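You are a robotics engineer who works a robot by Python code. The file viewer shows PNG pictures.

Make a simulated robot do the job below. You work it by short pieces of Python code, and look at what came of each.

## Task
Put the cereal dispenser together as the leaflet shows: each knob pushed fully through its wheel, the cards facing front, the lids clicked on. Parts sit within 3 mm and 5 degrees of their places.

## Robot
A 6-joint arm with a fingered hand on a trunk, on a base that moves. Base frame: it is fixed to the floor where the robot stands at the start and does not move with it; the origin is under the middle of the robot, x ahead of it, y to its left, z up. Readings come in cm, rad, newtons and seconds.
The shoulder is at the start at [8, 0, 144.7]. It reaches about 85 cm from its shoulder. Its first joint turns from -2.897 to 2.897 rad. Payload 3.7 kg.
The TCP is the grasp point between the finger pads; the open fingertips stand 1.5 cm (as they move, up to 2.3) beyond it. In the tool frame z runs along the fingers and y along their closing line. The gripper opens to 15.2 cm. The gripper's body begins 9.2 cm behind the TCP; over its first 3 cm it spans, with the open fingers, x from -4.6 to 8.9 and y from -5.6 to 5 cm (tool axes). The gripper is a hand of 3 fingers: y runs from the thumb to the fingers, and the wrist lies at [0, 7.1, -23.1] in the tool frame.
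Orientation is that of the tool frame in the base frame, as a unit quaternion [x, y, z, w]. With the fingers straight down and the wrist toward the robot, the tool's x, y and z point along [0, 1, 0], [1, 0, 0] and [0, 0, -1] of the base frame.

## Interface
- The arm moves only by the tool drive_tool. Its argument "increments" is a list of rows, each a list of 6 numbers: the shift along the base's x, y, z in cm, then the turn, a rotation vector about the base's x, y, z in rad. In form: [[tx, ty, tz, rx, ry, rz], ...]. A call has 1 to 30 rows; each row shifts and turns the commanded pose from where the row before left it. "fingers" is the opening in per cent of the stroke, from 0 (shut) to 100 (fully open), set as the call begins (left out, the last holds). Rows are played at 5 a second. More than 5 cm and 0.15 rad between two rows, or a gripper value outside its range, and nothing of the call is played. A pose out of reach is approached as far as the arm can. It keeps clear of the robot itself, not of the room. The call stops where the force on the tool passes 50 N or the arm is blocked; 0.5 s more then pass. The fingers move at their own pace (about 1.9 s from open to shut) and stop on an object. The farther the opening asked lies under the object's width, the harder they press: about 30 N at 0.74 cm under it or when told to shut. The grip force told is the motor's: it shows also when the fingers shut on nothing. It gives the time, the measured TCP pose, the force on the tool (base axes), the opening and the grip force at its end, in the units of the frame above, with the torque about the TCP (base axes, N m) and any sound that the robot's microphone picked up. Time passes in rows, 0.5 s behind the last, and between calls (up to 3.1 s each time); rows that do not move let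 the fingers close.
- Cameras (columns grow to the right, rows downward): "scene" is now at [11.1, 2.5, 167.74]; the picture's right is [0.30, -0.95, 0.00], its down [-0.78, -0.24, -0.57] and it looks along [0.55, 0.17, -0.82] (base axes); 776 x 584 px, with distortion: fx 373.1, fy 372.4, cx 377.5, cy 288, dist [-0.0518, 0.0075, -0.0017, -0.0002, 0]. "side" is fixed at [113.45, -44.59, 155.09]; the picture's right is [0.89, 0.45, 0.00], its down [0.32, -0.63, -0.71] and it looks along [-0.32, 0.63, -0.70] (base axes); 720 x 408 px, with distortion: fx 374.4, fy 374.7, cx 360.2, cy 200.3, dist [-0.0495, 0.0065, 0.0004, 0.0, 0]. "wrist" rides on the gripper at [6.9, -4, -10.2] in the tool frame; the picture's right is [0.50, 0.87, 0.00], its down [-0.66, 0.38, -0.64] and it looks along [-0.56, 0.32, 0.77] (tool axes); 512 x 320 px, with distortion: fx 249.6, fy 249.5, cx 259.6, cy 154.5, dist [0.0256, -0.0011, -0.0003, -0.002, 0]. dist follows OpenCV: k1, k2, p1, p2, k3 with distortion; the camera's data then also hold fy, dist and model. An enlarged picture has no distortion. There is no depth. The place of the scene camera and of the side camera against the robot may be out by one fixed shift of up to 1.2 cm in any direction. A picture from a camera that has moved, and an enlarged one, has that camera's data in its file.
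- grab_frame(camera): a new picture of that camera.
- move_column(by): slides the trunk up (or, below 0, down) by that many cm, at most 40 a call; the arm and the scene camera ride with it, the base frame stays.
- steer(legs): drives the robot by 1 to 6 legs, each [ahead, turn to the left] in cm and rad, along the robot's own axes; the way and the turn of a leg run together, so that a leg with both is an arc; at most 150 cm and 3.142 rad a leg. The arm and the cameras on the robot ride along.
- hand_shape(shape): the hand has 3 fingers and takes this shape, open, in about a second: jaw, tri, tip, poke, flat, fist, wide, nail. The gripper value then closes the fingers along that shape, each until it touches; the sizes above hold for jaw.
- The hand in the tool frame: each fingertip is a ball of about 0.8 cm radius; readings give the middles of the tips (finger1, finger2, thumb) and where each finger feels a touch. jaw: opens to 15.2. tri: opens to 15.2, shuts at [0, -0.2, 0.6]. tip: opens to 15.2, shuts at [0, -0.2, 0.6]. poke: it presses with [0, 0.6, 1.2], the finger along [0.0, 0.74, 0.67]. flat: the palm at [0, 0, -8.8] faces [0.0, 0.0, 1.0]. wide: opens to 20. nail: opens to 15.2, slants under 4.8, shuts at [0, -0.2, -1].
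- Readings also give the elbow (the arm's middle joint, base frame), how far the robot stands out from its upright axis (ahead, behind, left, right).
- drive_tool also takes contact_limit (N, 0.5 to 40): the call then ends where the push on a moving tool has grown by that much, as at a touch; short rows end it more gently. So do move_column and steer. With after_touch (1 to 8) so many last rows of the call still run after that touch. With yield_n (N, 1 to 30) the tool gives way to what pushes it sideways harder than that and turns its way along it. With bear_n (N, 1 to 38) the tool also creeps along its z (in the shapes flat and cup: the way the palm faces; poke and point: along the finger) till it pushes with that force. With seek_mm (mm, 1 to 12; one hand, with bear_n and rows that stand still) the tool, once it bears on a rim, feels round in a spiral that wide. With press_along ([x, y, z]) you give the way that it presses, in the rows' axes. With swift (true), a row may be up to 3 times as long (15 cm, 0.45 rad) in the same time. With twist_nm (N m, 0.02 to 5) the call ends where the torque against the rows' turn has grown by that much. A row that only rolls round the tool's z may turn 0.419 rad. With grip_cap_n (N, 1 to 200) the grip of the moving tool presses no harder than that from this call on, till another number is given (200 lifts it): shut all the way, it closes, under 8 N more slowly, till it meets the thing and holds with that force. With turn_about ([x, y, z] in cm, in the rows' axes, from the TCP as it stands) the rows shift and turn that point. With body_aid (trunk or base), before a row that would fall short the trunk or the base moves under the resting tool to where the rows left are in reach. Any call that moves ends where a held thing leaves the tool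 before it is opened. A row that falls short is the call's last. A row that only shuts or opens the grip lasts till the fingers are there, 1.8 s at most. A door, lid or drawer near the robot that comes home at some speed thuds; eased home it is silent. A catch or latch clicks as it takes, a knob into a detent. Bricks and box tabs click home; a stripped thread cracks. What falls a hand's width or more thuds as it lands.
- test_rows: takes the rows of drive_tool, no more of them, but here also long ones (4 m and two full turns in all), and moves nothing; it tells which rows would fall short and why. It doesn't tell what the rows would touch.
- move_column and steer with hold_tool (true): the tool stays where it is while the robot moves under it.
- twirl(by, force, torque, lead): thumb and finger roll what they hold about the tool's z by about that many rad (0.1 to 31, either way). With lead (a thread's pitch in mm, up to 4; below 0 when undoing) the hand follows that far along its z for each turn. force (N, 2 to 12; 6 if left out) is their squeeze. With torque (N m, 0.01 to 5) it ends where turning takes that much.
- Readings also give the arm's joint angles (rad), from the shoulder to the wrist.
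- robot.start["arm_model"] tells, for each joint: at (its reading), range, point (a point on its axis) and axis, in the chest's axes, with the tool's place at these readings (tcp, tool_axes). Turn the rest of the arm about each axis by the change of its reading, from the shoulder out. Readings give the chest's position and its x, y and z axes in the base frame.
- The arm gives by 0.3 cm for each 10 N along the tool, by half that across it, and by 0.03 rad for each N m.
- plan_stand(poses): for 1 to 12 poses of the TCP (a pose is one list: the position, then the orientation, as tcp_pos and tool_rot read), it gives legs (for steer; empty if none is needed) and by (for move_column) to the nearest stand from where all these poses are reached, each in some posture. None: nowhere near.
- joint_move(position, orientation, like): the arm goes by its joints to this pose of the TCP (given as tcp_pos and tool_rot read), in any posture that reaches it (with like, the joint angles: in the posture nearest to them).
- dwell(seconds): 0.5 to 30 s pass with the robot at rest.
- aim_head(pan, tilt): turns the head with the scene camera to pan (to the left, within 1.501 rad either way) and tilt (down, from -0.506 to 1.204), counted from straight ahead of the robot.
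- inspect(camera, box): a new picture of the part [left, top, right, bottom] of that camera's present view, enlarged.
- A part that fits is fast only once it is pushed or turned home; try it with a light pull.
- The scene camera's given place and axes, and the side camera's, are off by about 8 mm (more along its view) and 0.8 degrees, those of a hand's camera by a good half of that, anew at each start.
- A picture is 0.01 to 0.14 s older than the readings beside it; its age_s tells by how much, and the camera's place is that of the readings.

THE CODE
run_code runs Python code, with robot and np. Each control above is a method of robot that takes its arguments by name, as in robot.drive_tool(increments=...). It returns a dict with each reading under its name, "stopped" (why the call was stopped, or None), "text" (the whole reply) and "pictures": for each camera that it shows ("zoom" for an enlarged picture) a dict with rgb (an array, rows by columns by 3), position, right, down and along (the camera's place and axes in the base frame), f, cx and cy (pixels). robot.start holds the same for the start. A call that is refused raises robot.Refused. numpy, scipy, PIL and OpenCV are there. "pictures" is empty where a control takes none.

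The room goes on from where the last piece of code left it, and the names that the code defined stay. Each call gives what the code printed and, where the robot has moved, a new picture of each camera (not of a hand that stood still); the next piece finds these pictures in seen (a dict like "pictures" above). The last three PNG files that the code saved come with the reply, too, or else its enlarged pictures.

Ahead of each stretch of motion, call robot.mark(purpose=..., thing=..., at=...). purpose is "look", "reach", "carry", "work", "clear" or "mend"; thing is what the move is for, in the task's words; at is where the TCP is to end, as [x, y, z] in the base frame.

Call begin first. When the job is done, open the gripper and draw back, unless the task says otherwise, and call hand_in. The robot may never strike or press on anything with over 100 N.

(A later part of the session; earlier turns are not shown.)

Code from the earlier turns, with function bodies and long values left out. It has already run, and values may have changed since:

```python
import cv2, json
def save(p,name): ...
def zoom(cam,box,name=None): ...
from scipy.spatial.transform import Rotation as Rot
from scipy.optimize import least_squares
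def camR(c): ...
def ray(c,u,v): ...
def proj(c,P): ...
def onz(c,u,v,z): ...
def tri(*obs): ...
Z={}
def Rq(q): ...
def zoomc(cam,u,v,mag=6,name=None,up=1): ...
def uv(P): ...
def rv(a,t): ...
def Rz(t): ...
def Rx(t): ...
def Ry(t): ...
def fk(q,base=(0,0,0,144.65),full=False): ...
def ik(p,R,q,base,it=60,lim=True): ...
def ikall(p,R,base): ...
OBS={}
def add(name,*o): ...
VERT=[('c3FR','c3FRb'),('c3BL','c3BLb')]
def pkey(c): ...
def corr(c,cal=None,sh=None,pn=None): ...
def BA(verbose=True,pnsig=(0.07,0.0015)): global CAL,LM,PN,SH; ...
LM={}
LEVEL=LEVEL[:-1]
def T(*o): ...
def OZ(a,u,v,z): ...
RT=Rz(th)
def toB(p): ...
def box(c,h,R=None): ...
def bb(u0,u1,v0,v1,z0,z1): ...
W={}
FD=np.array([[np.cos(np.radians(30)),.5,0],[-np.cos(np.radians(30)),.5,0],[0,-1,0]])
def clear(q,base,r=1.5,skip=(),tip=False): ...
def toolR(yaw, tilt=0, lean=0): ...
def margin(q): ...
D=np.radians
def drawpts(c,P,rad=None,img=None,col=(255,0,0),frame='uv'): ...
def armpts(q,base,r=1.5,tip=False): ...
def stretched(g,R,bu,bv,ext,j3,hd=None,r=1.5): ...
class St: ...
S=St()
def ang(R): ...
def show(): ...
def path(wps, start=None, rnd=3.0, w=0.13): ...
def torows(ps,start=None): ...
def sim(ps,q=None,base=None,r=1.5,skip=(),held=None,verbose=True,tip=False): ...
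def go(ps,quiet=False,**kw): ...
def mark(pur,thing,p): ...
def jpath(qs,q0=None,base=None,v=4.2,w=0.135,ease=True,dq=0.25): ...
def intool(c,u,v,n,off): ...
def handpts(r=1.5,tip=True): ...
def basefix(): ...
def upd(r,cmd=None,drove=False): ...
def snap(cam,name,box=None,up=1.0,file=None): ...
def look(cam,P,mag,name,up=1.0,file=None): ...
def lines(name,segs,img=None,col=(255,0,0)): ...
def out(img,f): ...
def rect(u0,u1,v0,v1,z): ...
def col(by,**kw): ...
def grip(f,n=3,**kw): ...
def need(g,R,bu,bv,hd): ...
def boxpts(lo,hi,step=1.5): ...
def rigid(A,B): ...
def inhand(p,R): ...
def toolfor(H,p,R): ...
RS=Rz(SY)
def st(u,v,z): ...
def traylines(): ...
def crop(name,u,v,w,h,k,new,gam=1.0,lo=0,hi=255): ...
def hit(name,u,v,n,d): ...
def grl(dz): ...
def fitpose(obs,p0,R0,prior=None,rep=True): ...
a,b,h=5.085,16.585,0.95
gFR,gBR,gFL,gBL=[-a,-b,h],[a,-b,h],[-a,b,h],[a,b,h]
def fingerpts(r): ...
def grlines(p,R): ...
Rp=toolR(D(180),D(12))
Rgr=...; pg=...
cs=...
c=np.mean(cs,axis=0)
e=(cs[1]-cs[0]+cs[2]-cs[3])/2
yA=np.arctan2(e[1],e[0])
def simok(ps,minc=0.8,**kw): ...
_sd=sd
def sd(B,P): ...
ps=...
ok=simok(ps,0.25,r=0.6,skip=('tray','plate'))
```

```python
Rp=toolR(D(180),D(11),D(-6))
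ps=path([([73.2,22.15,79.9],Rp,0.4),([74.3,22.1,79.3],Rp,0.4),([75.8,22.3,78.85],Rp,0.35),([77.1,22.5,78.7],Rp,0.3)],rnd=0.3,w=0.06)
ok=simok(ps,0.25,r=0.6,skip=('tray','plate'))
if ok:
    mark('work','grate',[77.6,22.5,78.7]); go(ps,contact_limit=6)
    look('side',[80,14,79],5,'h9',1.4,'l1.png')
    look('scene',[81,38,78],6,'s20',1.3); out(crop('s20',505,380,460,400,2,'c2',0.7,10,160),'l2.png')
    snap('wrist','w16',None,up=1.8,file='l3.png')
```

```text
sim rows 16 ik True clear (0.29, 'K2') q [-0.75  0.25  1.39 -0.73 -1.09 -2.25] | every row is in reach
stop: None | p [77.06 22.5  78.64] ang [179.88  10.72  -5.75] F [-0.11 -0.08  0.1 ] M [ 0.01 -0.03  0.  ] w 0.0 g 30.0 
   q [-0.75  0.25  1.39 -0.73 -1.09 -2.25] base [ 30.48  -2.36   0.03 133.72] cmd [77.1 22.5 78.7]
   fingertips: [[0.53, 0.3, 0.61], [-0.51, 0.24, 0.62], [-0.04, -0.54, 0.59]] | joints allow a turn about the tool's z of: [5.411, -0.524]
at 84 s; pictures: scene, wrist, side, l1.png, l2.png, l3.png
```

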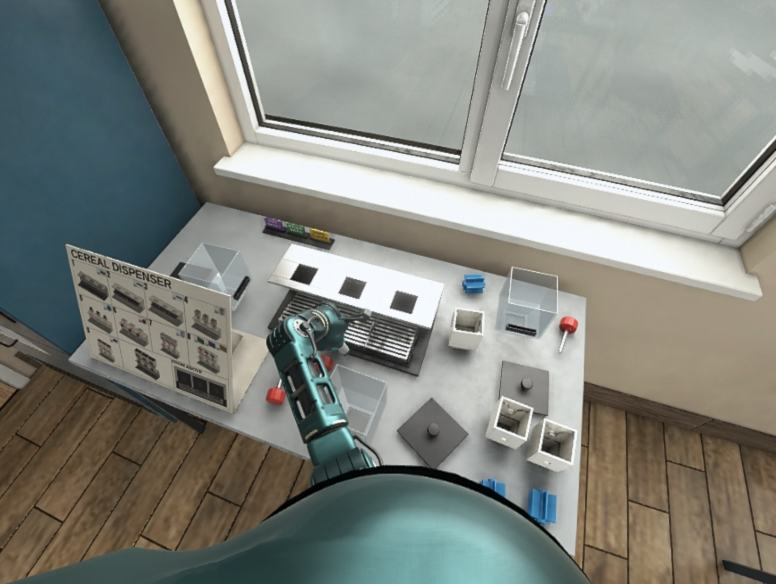

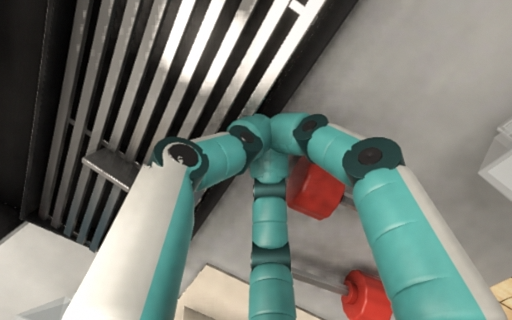

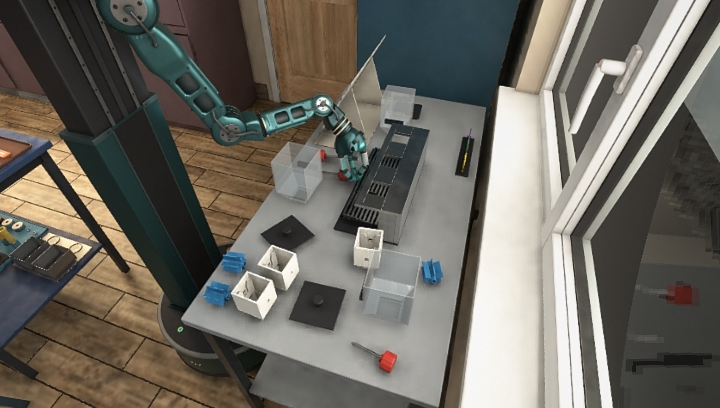

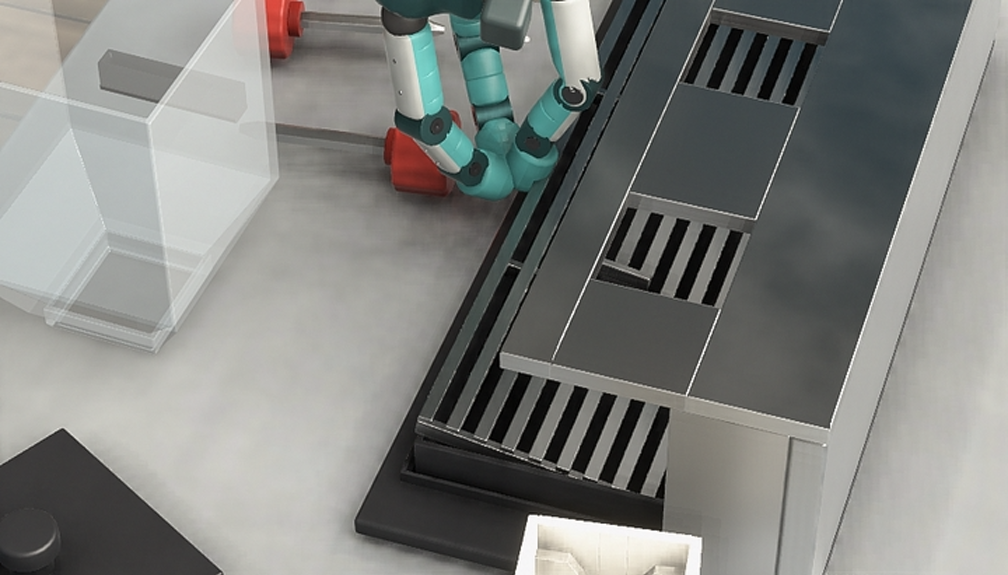

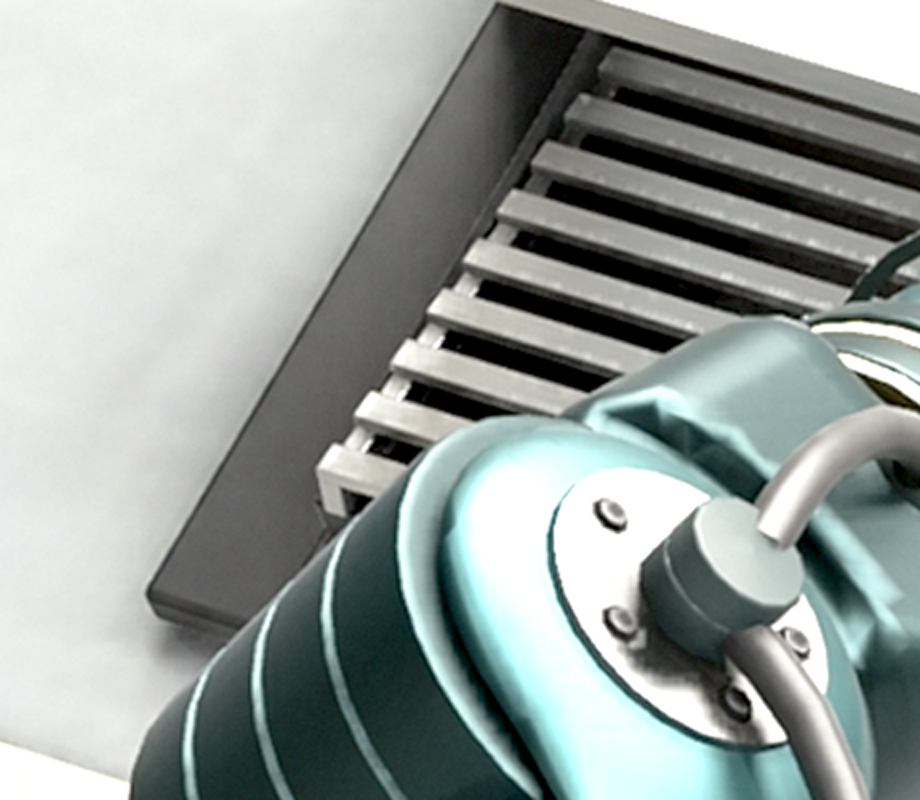

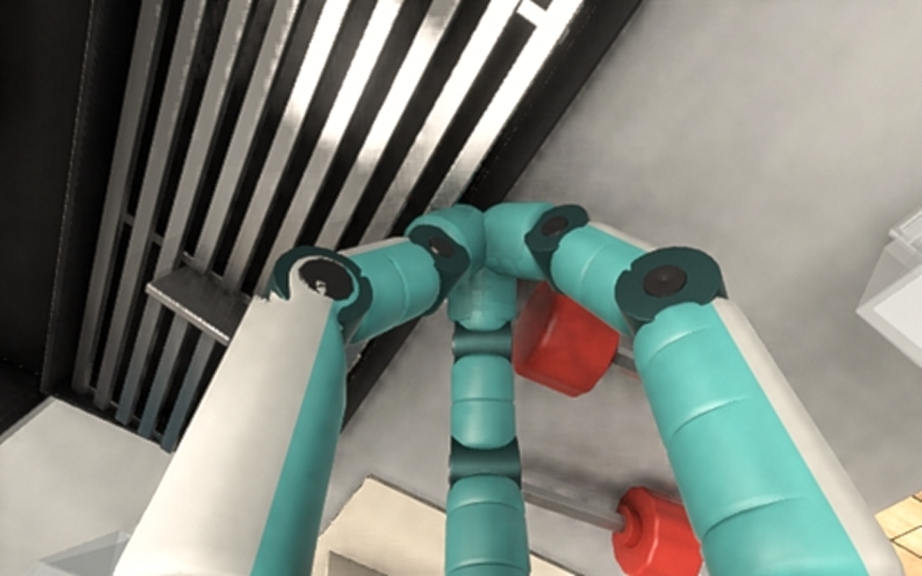

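```python
print(OZ('h9',417,419,78.05),OZ('c2',316,466,78.05))
ps=path([([77.6,22.5,78.68],Rp,0.12)]); go(ps,contact_limit=4)
look('side',[80,14,79],5,'h9',1.4,'l1.png')
look('scene',[81,38,78],6,'s20',1.3); out(crop('s20',505,380,460,400,2,'c2',0.7,10,160),'l2.png')
snap('wrist','w16',None,up=1.8,file='l3.png')
```

```text
[78.66  6.37 78.05] [79.03 39.7  78.05]
stop: None | p [77.53 22.55 78.61] ang [179.86  10.79  -5.82] F [ 0.32 -1.17 -0.4 ] M [-0.01 -0.02 -0.01] w 0.0 g 29.8 
   q [-0.74  0.27  1.37 -0.72 -1.08 -2.25] base [ 30.48  -2.36   0.03 133.73] cmd [77.6  22.5  78.68]
   fingertips: [[0.53, 0.3, 0.61], [-0.51, 0.24, 0.62], [-0.04, -0.54, 0.59]] | joints allow a turn about the tool's z of: [5.411, -0.524]
at 85 s; pictures: scene, wrist, side, l1.png, l2.png, l3.png
```

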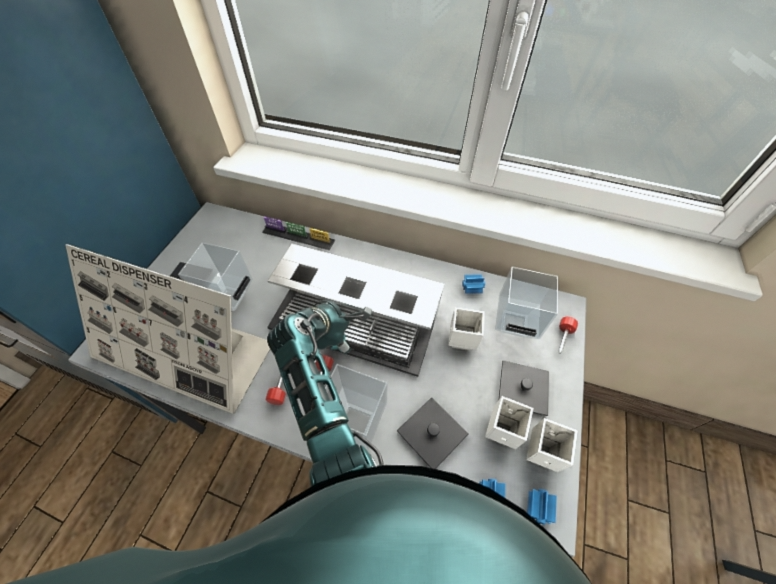

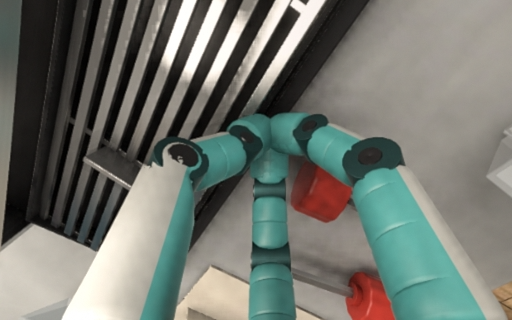

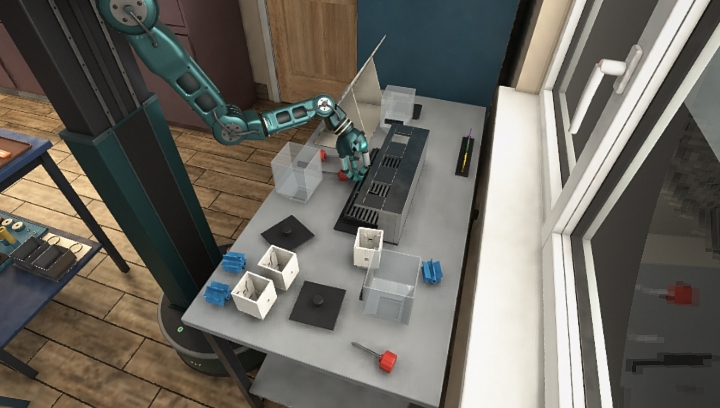

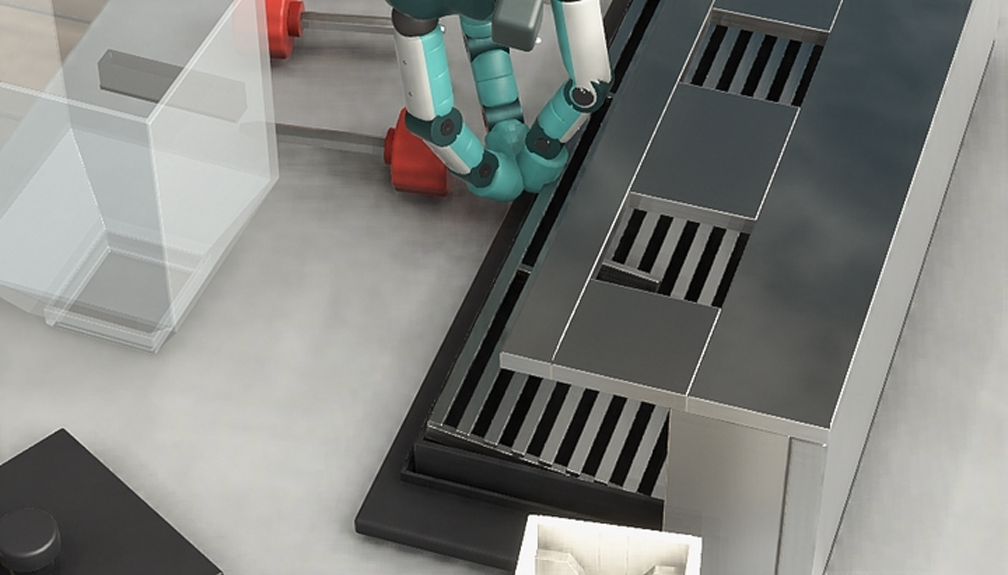

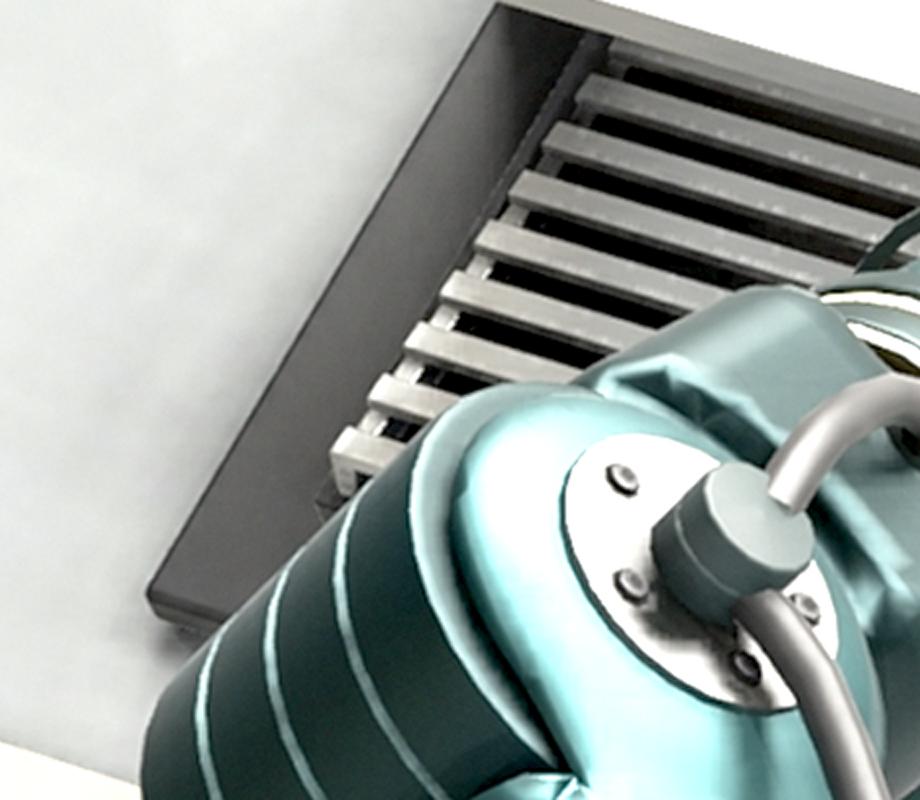

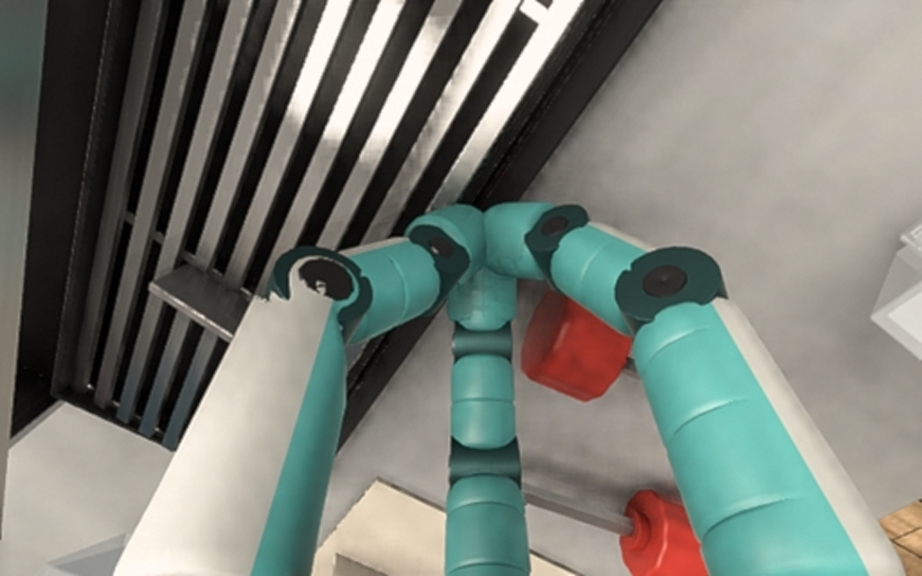

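```python
print(OZ('h9',426,423,78.05),OZ('c2',330,448,78.05))
ps=path([([77.85,22.45,78.66],Rp,0.09)]); go(ps,contact_limit=4)
look('side',[80,14,79],5,'h9',1.4,'l1.png')
look('scene',[81,38,78],6,'s20',1.3); out(crop('s20',505,380,460,400,2,'c2',0.7,10,160),'l2.png')
snap('wrist','w16',None,up=1.8,file='l3.png')
```

```text
[79.09  6.28 78.05] [79.41 39.64 78.05]
stop: None | p [77.75 22.59 78.64] ang [179.94  10.74  -5.69] F [-2.32  0.07  1.5 ] M [-0.01  0.03  0.03] w 0.0 g 30.3 
   q [-0.74  0.27  1.36 -0.72 -1.07 -2.26] base [ 30.48  -2.36   0.03 133.72] cmd [77.85 22.45 78.66]
   fingertips: [[0.62, 0.32, 0.58], [-0.51, 0.24, 0.62], [0.03, -0.53, 0.62]] | joints allow a turn about the tool's z of: [5.411, -0.524]
at 86 s; pictures: scene, wrist, side, l1.png, l2.png, l3.png
```

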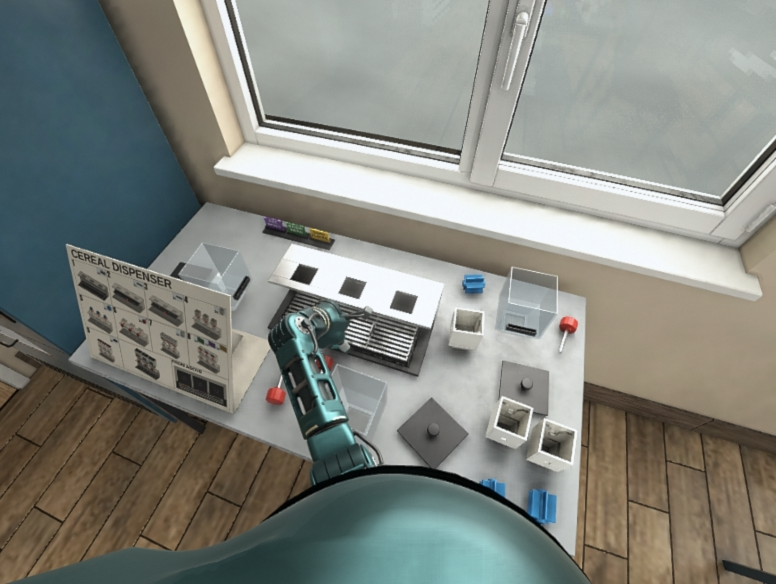

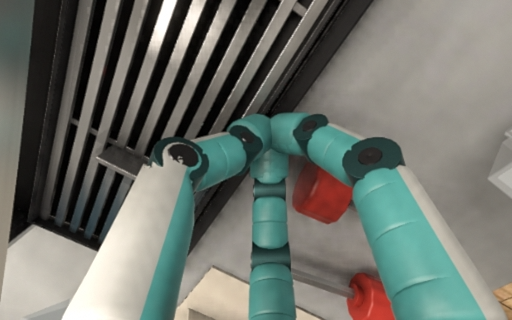

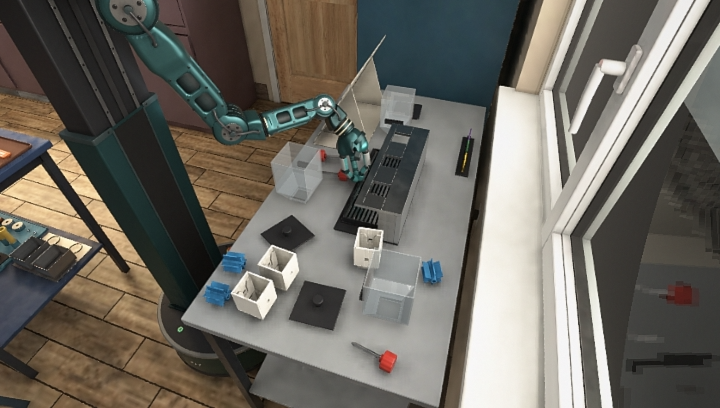

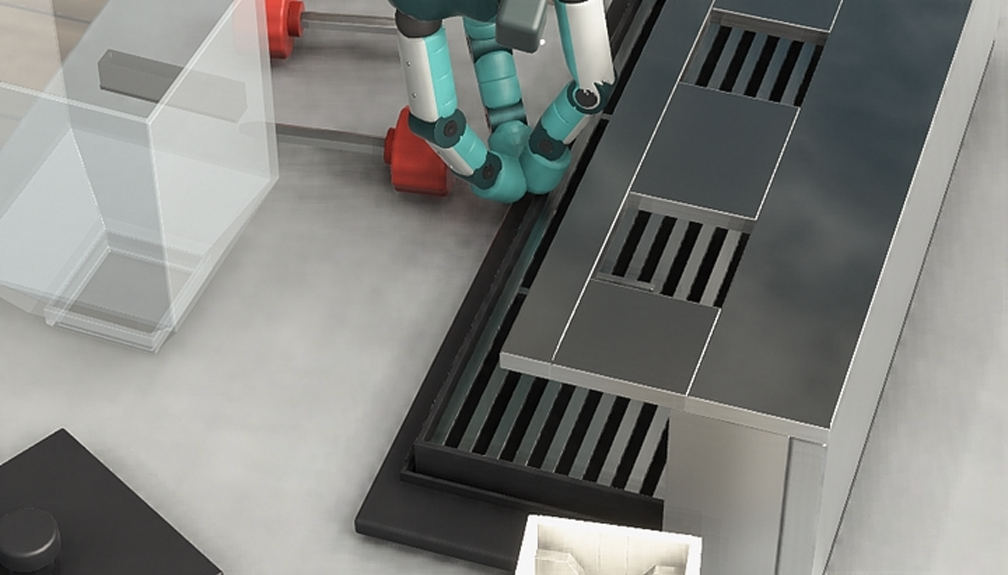

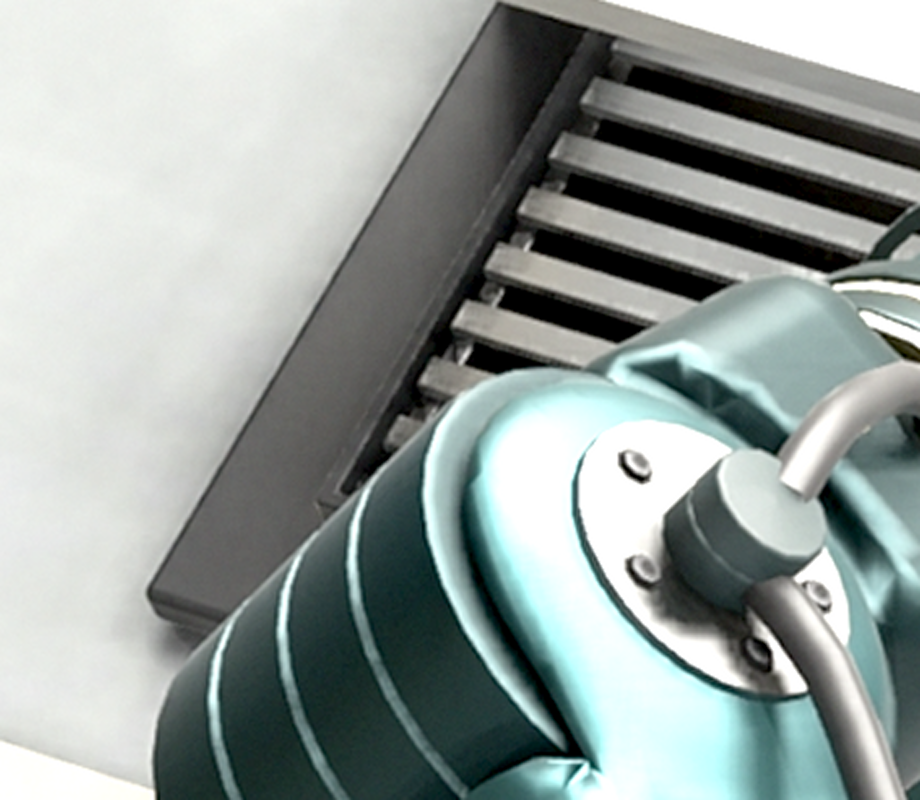

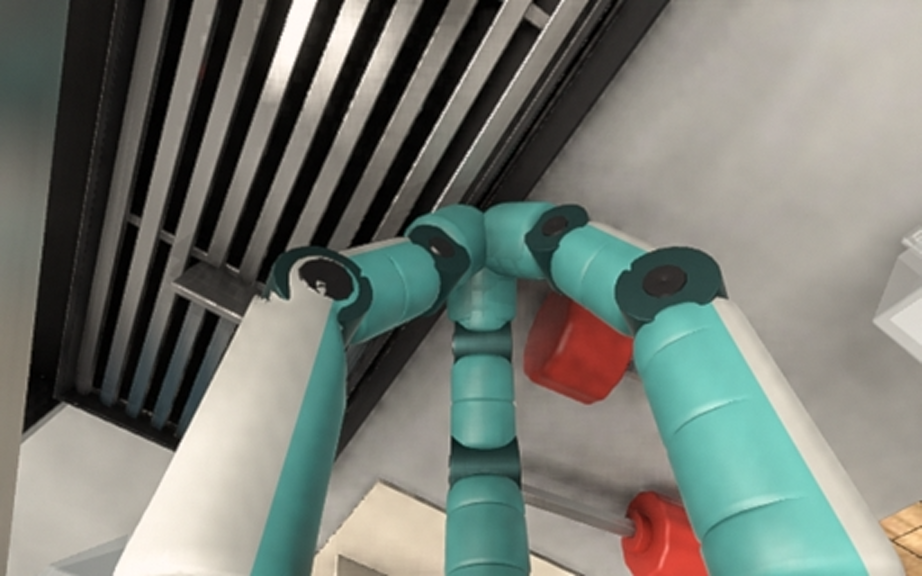

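```python
for n,(u,v) in {'c2FL':(313,126),'c2FR':(509,201),'c2BR':(530,25),'c3BL':(601,81),'c3BR':(804,150),'c3FR':(802,346),'c3FL':(585,264),'c3FRb':(681,399)}.items(): add(n,('s17',u,v))
for n,(u,v) in {'c1BL':(104,353),'c1BR':(267,374),'c1FR':(268,492),'c1FL':(96,470),'binB_BL':(419,125),'binB_FL':(414,298),'l2BL':(366,653)}.items(): add(n,('s18',u,v))
add('binB_BR',('s18',686,168),('s3',522,129)); add('binB_FR',('s18',706,351),('s3',540,272)); LEVEL[3]+=['binB_BR','binB_FR']
add('topBL',('w14',570,428)); add('h3BR',('w14',773,98)); OBS['h3BR']=OBS['h3BR'][:-1]; add('h2BL',('w14',773,98)); OBS['h2BL']=OBS['h2BL'][:-1]
BA()
CH={}
for k in '123':
    P=np.array([uv(LM['c'+k+s]) for s in('FL','FR','BR','BL')]); c=P.mean(0); e=(P[3]-P[0]+P[2]-P[1])/2; f=(P[0]-P[1]+P[3]-P[2])/2
    y=(np.arctan2(e[1],e[0])+np.arctan2(f[1],f[0])-np.pi/2)/2; CH[k]=(c,y); print(k,c,np.degrees(y),np.linalg.norm(e),np.linalg.norm(f))
def loc(name,u,v,k,x):
    c,y=CH[k]; R=Rz(y); P=hit(name,u,v,R[:,0],R[:,0]@c+x); return R.T@(P-c)
print('C3 front hole',[loc('w2',u,v,'3',-3.35) for u,v in[(244,236),(266,213),(276,232),(254,256)]])
print('C3 front hole',[loc('s17',u,v,'3',-3.35) for u,v in[(607,336),(620,329),(652,342),(638,350)]])
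print('C3 back hole',[loc('a',u,v,'3',3.35) for u,v in[(414,300),(424,287),(428,297),(418,311)]])
print('C2 front',[loc('w5',u,v,'2',-3.35) for u,v in[(649,174),(661,163),(675,203),(662,212)]],'bottom',loc('w5',655,28,'2',-3.35),loc('w5',724,276,'2',-3.35))
print('C2 cradle at wall',[loc('w5',u,v,'2',2.95) for u,v in[(334,133),(341,165),(345,176),(395,193),(408,190),(425,243),(412,267),(406,312),(424,358)]])
print('C2 cradle face',[loc('w5',u,v,'2',2.4) for u,v in[(349,137),(364,172),(437,169),(462,236),(428,265),(423,313),(442,356)]])
```

```text
big a c2BR [-1.63  4.63]
  big a c3BR [-1.72  4.85]
  big s2 c1FL [0.66 4.35]
  big s8 trayBR [ 0.51 -5.82]
  big w12 leafbase [ 5.16 -1.92]
  known h4 [0.06 0.01]
  known h4 [-0.23  0.34]
  known h4 [-0.11 -0.02]
  known w4 [-0.05  0.1 ]
  known w4 [ 0.05 -0.18]
  known w4 [0.26 0.06]
  known h3 [-0.14  0.27]
  known h3 [0.17 0.12]
  known h5 [ 0.22 -0.28]
  known h5 [ 0.01 -0.  ]
  known h5 [-0.29 -0.19]
rms 0.5917920659617716
scene [ 0.52 -0.2   0.07] [-0.99  0.71 -0.14]
side [-0.06 -0.44 -0.35] [ 0.09 -0.52  0.19]
wrist [-0.52 -0.1   0.06] [-0.24 -0.11  0.03]
shift [ 0.34 -0.2   0.53]
1 [89.77 -4.93 83.94] 7.914746419257937 6.335996343573101 6.753757742262665
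2 [ 70.84 -17.56  83.95] -4.630107460535948 6.73113760283355 6.334737238626358
3 [ 68.97 -26.22  83.94] -4.0520139387454 6.7410368046121025 6.310411681513073
C3 front hole [array([-3.35, -0.51, -4.57]), array([-3.35,  0.55, -4.57]), array([-3.35,  0.57, -3.65]), array([-3.35, -0.48, -3.6 ])]
C3 front hole [array([-3.35,  0.47, -4.56]), array([-3.35,  0.47, -3.66]), array([-3.35, -0.56, -3.72]), array([-3.35, -0.59, -4.73])]
C3 back hole [array([ 3.35, -0.46, -3.42]), array([ 3.35,  0.43, -3.58]), array([ 3.35,  0.48, -4.64]), array([ 3.35, -0.44, -4.54])]
C2 front [array([-3.35, -0.51, -3.53]), array([-3.35, -0.5 , -4.59]), array([-3.35,  0.51, -4.74]), array([-3.35,  0.43, -3.63])] bottom [-3.35 -3.15 -7.03] [-3.35  3.09 -6.92]
C2 cradle at wall [array([ 2.95, -2.48, -1.51]), array([ 2.95, -1.85, -1.23]), array([ 2.95, -1.62, -1.2 ]), array([ 2.95, -0.75, -3.03]), array([ 2.95, -0.65, -3.69]), array([ 2.95,  0.58, -3.46]), array([ 2.95,  0.85, -2.39]), array([ 2.95,  1.59, -1.27]), array([ 2.95,  2.73, -1.17])]
C2 cradle face [array([ 2.4 , -2.44, -1.09]), array([ 2.4 , -1.68, -1.09]), array([ 2.4 , -0.9 , -4.46]), array([ 2.4 ,  0.73, -4.39]), array([ 2.4 ,  0.78, -2.17]), array([ 2.4 ,  1.59, -1.03]), array([ 2.4 ,  2.68, -1.05])]
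at 86 s; pictures: none, as the robot has not moved
```

```python
from scipy.ndimage import gaussian_filter, map_coordinates
def raybox(o,Dv,B,tmax):
    c,h,R=B; oo=(o-c)@R; dd=Dv@R; dd=np.where(np.abs(dd)<1e-9,1e-9,dd)
    t1=(-h-oo)/dd; t2=(h-oo)/dd; tn=np.minimum(t1,t2).max(1); tf=np.maximum(t1,t2).min(1)
    return (tn<tf)&(tn<tmax)&(tf>0)
def snapstate(name): Z[name]['st']=(S.q.copy(),S.base,np.linalg.norm(np.array(S.r['fingertips'])[:,:2],axis=1),S.p.copy(),S.R.copy())
def camuv(name):
    c=corr(Z[name]); d=dict(c); d['position']=RT.T@c['position']
    for k in('right','down','along'): d[k]=RT.T@c[k]
    return d
def visible(name,c,P,solids,occ=()):
    o=c['position']; Dv=P-o; L=np.linalg.norm(Dv,axis=1); Dv=Dv/L[:,None]; vis=np.ones(len(P),bool)
    for B in solids: vis&=~raybox(o,Dv,(B[0],B[1]-0.03,B[2]),L-0.02)
    for n in occ: vis&=~raybox(o,Dv,W[n],L-0.1)
    if 'st' in Z[name]:
        q,b,rr,p,R=Z[name]['st']; C,rad=armpts(q,b,rr,True); Hh,hr=handpts(rr,True)
        ex=[]
        for d,r_ in zip(FD,rr):
            J=[d*a_+[0,0,b_] for a_,b_ in fingerpts(r_)]
            for i in range(3): ex+=list(np.linspace(J[i],J[i+1],7))
        C=np.vstack([C,p+np.array(ex)@R.T]); rad=np.r_[rad,np.full(len(ex),1.3)]
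        for cc,r_ in zip(C,rad):
            if np.linalg.norm(cc-o)<r_+1.5: continue
            t=Dv@(cc-o); vis&=~((t>0)&(t<L+0.3)&(np.linalg.norm(cc-o-Dv*t[:,None],axis=1)<r_+0.1))
    return vis
def edgefit(names,M,p0,R0,sig=(.5,.5,.5,.06,.06,.06),rng=(0.45,0.3,0.15,0.1,0.08),occ=(),draw=None,step=0.25,thr=1.5):
    E=np.array(M['edges'],float); pts=[];dirs=[]
    for a_,b_ in E:
        n=max(2,int(np.linalg.norm(b_-a_)/step)); t=(np.arange(n)+.5)/n; t=0.04+0.92*t; pts.append(a_+(b_-a_)*t[:,None]); dirs.append(np.tile((b_-a_)/np.linalg.norm(b_-a_),(n,1)))
    pts=np.vstack(pts); dirs=np.vstack(dirs); cs={n:camuv(n) for n in names}; p0=np.array(p0,float); x=np.zeros(6)
    G={n:gaussian_filter(Z[n]['rgb'].astype(np.float32),(1.0,1.0,0)) for n in names}
    pose=lambda x:(p0+x[:3],Rot.from_rotvec(x[3:]).as_matrix()@R0)
    for rg in rng:
        p,R=pose(x); P=p+pts@R.T; sol=[(p+R@B[0],B[1],R@B[2]) for B in M.get('solids',[])]; data=[]
        for n in names:
            c=cs[n]; px=proj(c,P); tg=proj(c,P+0.05*dirs@R.T)-px; tl=np.linalg.norm(tg,axis=1); tg/=tl[:,None]+1e-9; nr=np.c_[-tg[:,1],tg[:,0]]
            Hh,Ww=G[n].shape[:2]; dep=(P-c['position'])@c['along']
            ok=(dep>1)&(px[:,0]>4)&(px[:,0]<Ww-5)&(px[:,1]>4)&(px[:,1]<Hh-5)&visible(n,c,P,sol,occ)
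            i=np.where(ok)[0]
            if not len(i): continue
            sc=c['f']/np.median(dep[i]); K=max(3,int(rg*sc)); s=np.arange(-K-1,K+1.01,0.5); prof=0
            for o_ in(-2,0,2):
                XY=px[i,None,:]+s[None,:,None]*nr[i,None,:]+o_*tg[i,None,:]
                prof=prof+np.stack([map_coordinates(G[n][:,:,k],[XY[...,1],XY[...,0]],order=1,mode='nearest') for k in range(3)],-1)/3
            g=np.linalg.norm(prof[:,2:]-prof[:,:-2],axis=2)/1.73; s=s[1:-1]
            pk=(g[:,1:-1]>=g[:,:-2])&(g[:,1:-1]>g[:,2:]); sc_=np.where(pk,np.sqrt(g[:,1:-1])*np.exp(-0.7*(s[1:-1]/K)**2),0); j=sc_.argmax(1)+1; ar=np.arange(len(i))
            good=(sc_.max(1)>0)&(g[ar,j]>thr); den=g[ar,j-1]-2*g[ar,j]+g[ar,j+1]; off=s[j]+0.25*(g[ar,j-1]-g[ar,j+1])/np.where(np.abs(den)<1e-6,-1,den)
            data.append((n,i[good],(px[i]+off[:,None]*nr[i])[good],nr[i][good],sc))
        def f(x):
            p,R=pose(x); return np.concatenate([((proj(cs[n],p+pts[i]@R.T)-t)*nr).sum(1)/max(1.0,sc*rg*0.2) for n,i,t,nr,sc in data]+[3*x/np.array(sig)])
        s=least_squares(f,x,loss='cauchy',x_scale=np.array([1,1,1,.2,.2,.2])); x=s.x
    p,R=pose(x); r=np.abs(s.fun[:-6])
    print('edgefit',p,'rpy',Rot.from_matrix(R).as_euler('xyz',degrees=True),'d',x[:3],'n',[len(d[1]) for d in data],'inl %.2f'%np.mean(r<1))
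    if draw:
        for n,fn in zip(names,draw):
            if fn is None: continue
            img=np.ascontiguousarray(Z[n]['rgb']).copy(); P=p+pts@R.T; c=cs[n]; v=visible(n,c,P,[(p+R@B[0],B[1],R@B[2]) for B in M.get('solids',[])],occ)
            for u_,v_ in proj(c,P[v]):
                if abs(u_)<5000 and abs(v_)<5000: cv2.circle(img,(int(u_*16),int(v_*16)),20,M.get('col',(255,0,0)),-1,cv2.LINE_AA,4)
            out(img,fn)
    return p,R
def redges(hx,hy,z): r=np.array(rect(-hx,hx,-hy,hy,z)); return [(r[i],r[i+1]) for i in range(4)]
def vedges(hx,hy,z0,z1): return [([sx*hx,sy*hy,z0],[sx*hx,sy*hy,z1]) for sx in(-1,1) for sy in(-1,1)]
# chute: origin at the middle of its top
MC={'edges':redges(3.365,3.165,0)+redges(3.365,3.165,-7)+vedges(3.365,3.165,0,-7)+redges(2.97,2.87,0),
    'solids':[box([0,0,-3.5],[3.365,3.165,3.5])]}
edgefit(['w5','a'],MC,CH['2'][0]+[.15,-.15,0],Rz(CH['2'][1]+.03),draw=['l1.png',None],occ=('C3',))
print(CH['2']); c,y=CH['2']; print([Rz(y).T@(OZ('w5',u,v,83.95)-c) for u,v in[(291,135),(552,109),(636,358),(402,379)]])
c,y=CH['1']; R=Rz(y); print('spigot',[R.T@(OZ('s18',u,v,74.0)-c) for u,v in[(85,591),(178,603)]],[R.T@(OZ('s2',u,v,74.0)-c) for u,v in[(561,389),(634,389)]],[R.T@(OZ('b',u,v,74.0)-c) for u,v in[(133,288)]])
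```

```text
edgefit [ 70.83 -17.6   84.03] rpy [ 0.02  0.21 -4.79] d [-0.16  0.11  0.09] n [287, 261] inl 0.66
(array([ 70.84, -17.56,  83.95]), np.float64(-0.08081061990750571))
[array([ 3.06, -2.79,  0.  ]), array([-2.96, -2.78,  0.  ]), array([-2.96,  2.81,  0.  ]), array([3.04, 2.81, 0.  ])]
spigot [array([-2.13,  2.04, -9.94]), array([-2.02, -2.12, -9.94])] [array([-1.98,  2.02, -9.94]), array([-1.99, -2.01, -9.94])] [array([-2.15, -2.17, -9.94])]
at 86 s; pictures: l1.png
```

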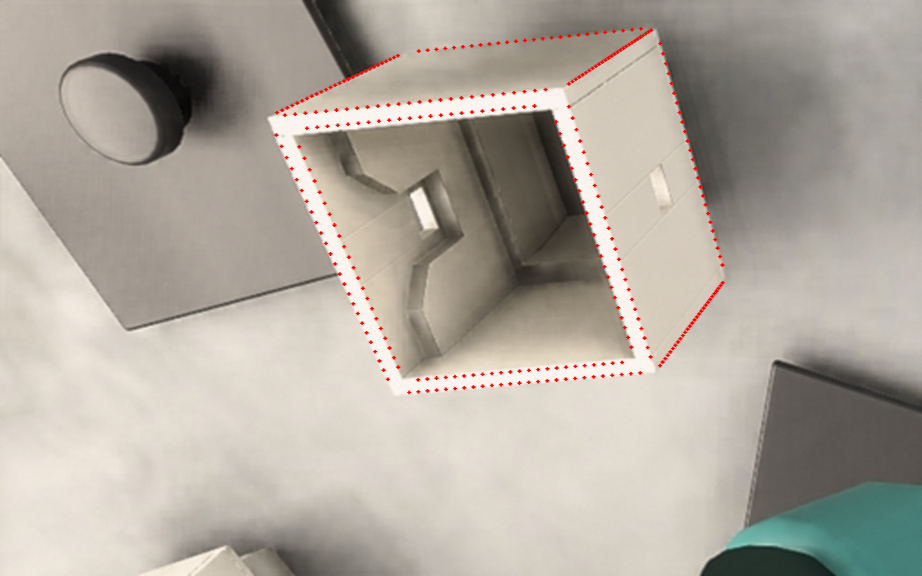

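```python
MC={'edges':redges(3.35,3.15,0)+redges(3.35,3.15,-7)+vedges(3.35,3.15,0,-7)+redges(3.0,2.8,0),'solids':[box([0,0,-3.5],[3.35,3.15,3.5])]}
CHP=np.vstack([boxpts([-3.35,-3.15,-7],[3.35,3.15,0]),boxpts([-2.5,-2.5,-9.95],[2.5,2.5,-7])])
def chk(ps,q0=None,base=None,r=1.5,skip=(),held=None,label=''):
    q=S.q.copy() if q0 is None else q0; base=S.base if base is None else base; worst=(99,'');wh=(99,''); bad=[]; mm=9; jump=0
    for i,(p,R) in enumerate(ps):
        q2,ok=ik(p,R,q,base); jump=max(jump,np.abs(q2-q).max()); q=q2; mm=min(mm,margin(q))
        if not ok: bad.append(i)
        c=clear(q,base,r,tuple(skip),True)
        if c[0]<worst[0]: worst=c+(i,)
        if held is not None:
            Pw=p+held@R.T
            for n,B in W.items():
                if n not in skip and n not in('table','plate','back'):
                    d=round(float(sd(B,Pw).min()),2)
                    if d<wh[0]: wh=(d,n,i)
    print(label,'rows',len(ps),'bad',bad,'margin %.2f jump %.2f'%(mm,jump),'clear',worst,('held',wh) if held is not None else '','q',q)
    chk.ok=(not bad); chk.c=worst[0]; chk.h=wh[0]; return q
def run(ps,minc=0.8,r=1.5,skip=(),held=None,minh=0.5,quiet=False,**kw):
    chk(ps,r=r,skip=skip,held=held)
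    t=robot.test_rows(increments=torows(ps[:30]))['text'].split('\n')[0]
    if not(chk.ok and chk.c>=minc and chk.h>=minh and 'every row' in t): raise RuntimeError('not run: '+t)
    return go(ps,quiet=quiet,**kw)
c,y=CH['1']; Rg=toolR(y+np.pi/2); g=c+Rg[:,1]*0.4+[0,0,-1.5]
S.cp,S.cR=S.p.copy(),S.R.copy()
pa=path([([76.6,22.3,81],S.cR,1.5),([76.5,20.5,91],toolR(D(174),D(8),D(-3)),4)],rnd=2)
q=chk(pa,r=.6,skip=('tray',),label='out')
pb=path([([81,10,95],toolR(D(140),D(4))),(g+[0,0,7],Rg),(g,Rg,2)],start=pa[-1],rnd=5)
q=chk(pb,q,r=5.5,skip=('C1',),label='reach')
Hc=(Rg.T@(c-g),Rg.T@Rz(y+np.pi/2)); HP=Hc[0]+CHP@Hc[1].T
pc=path([(g+[0,0,14],Rg,3.5),(*toolfor(Hc,st(0,8,100.5),RS@Rz(D(160))),4),(*toolfor(Hc,st(0,12.5,100),RS@Rz(np.pi)),4),(*toolfor(Hc,st(0,12.5,97.8),RS@Rz(np.pi)),1.5)],start=pb[-1],rnd=3)
q=chk(pc,q,r=4.6,skip=('C1',),held=HP,label='carry')
```

```text
out rows 6 bad [] margin 0.50 jump 0.12 clear (1.65, 'K2', 0)  q [-0.7   0.29  1.84 -0.6  -1.51 -2.49]
reach rows 15 bad [] margin 0.22 jump 0.16 clear (1.56, 'binB', 12)  q [-0.07  0.69  0.86 -0.7  -1.52 -1.59]
carry rows 19 bad [] margin 0.12 jump 0.13 clear (1.67, 'binB', 0) ('held', (0.9, 'shelf', 18)) q [-0.7   0.97  0.81 -0.47 -1.26 -2.39]
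at 86 s; pictures: none, as the robot has not moved
```

```python
mark('clear','grate',pa[-1][0]); run(pa,r=.6,skip=('tray',),quiet=True)
mark('reach','chute',g); run(pb,r=5.5,skip=('C1',),fingers=62)
def views(P,wbox=None,sm=6,cm=6,up=1.0):
    snap('wrist','vw',wbox,up=1.8); look('side',P,sm,'vd',1.2*up); look('scene',P,cm,'vs',up)
    for n in('vw','vd','vs'): snapstate(n)
views(c)
p,R=edgefit(['vw','vd','vs'],MC,c,Rz(y+np.pi/2),draw=['l1.png',None,None],occ=())
print(S.R.T@(p-S.p))
```

```text
rows 6 bad [] margin 0.50 jump 0.12 clear (1.65, 'K2', 0)  q [-0.7   0.29  1.84 -0.6  -1.51 -2.49]
 rows 15 bad [] margin 0.22 jump 0.16 clear (1.56, 'binB', 12)  q [-0.07  0.69  0.86 -0.7  -1.52 -1.59]
stop: None | p [89.79 -4.67 82.49] ang [98.25 -0.26 -0.24] F [-0.15  0.33 -0.5 ] M [-0.01 -0.05  0.02] w 9.37 g 0.1 
   q [-0.07  0.69  0.85 -0.7  -1.52 -1.6 ] base [ 30.48  -2.36   0.03 133.73] cmd [89.72 -4.54 82.44]
   fingertips: [[4.76, 2.81, 0.58], [-4.73, 2.82, 0.58], [0.0, -5.45, 0.61]] | joints allow a turn about the tool's z of: [0.349, -1.222]
edgefit [89.77 -4.91 84.07] rpy [-0.56  0.21 97.73] d [0.   0.02 0.12] n [279, 221, 104] inl 0.71
[ 0.06 -0.24 -1.58]
at 91 s; pictures: scene, wrist, side, l1.png
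```

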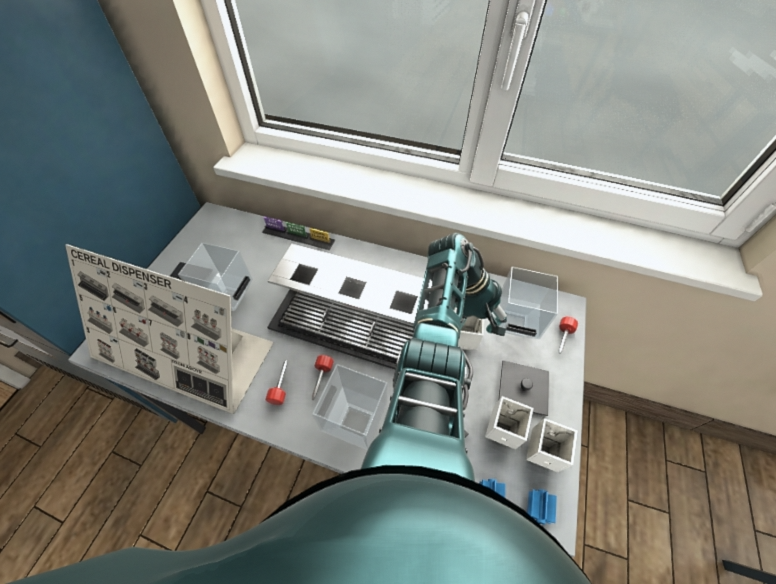

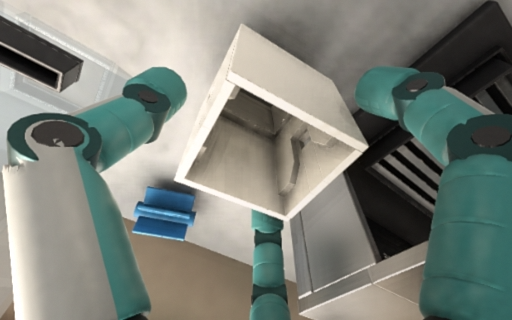

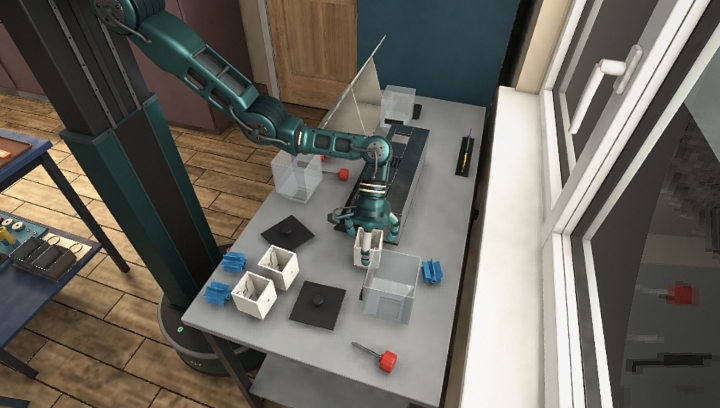

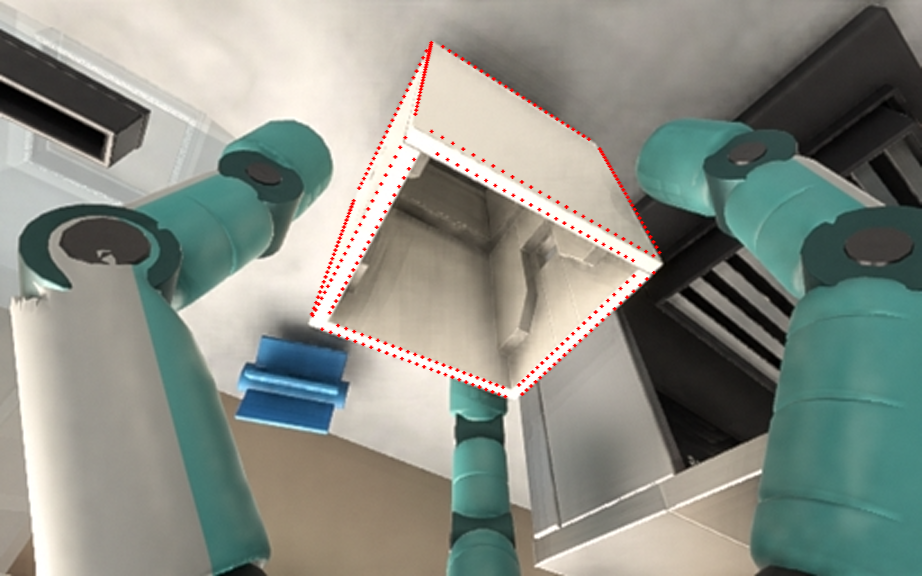

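```python
Z['w17']=Z['vw']
add('c1FR',('w17',405,141)); add('c1FL',('w17',661,264)); add('c1BL',('w17',513,401)); add('c1BR',('w17',309,326))
add('c1FRb',('w17',431,41),('s18',221,592),('s2',666,373)); add('c1FLb',('w17',599,146),('s18',65,570),('s2',541,374)); VERT+=[('c1FR','c1FRb'),('c1FL','c1FLb')]
add('topBR',('w17',536,567)); add('baseFR',('w17',880,7))
BA()
snap('wrist','w18',[0,0,110,110],up=1.6,file='l1.png'); snap('wrist','w19',[115,170,215,250],up=1.6,file='l2.png')
```

```text
big a c2BR [-1.72  4.57]
  big a c3BR [-1.78  4.89]
  big s2 c1FL [0.4  4.75]
  big s8 trayBR [ 0.53 -5.88]
  big w12 leafbase [ 5.19 -2.16]
  big w17 c1FR [ 1.96 -7.15]
  known h4 [0.06 0.  ]
  known h4 [-0.25  0.34]
  known h4 [-0.13 -0.03]
  known w4 [-0.03  0.13]
  known w4 [ 0.08 -0.17]
  known w4 [0.3  0.08]
  known h3 [-0.16  0.25]
  known h3 [0.16 0.08]
  known h5 [ 0.18 -0.25]
  known h5 [-0.04  0.03]
  known h5 [-0.34 -0.16]
rms 0.6426179387382567
scene [ 0.53 -0.2   0.04] [-0.99  0.73 -0.11]
side [ 0.01 -0.45 -0.43] [ 0.12 -0.5   0.23]
wrist [-0.53 -0.15  0.01] [-0.19 -0.08  0.03]
shift [ 0.38 -0.19  0.58]
at 91 s; pictures: l1.png, l2.png
```

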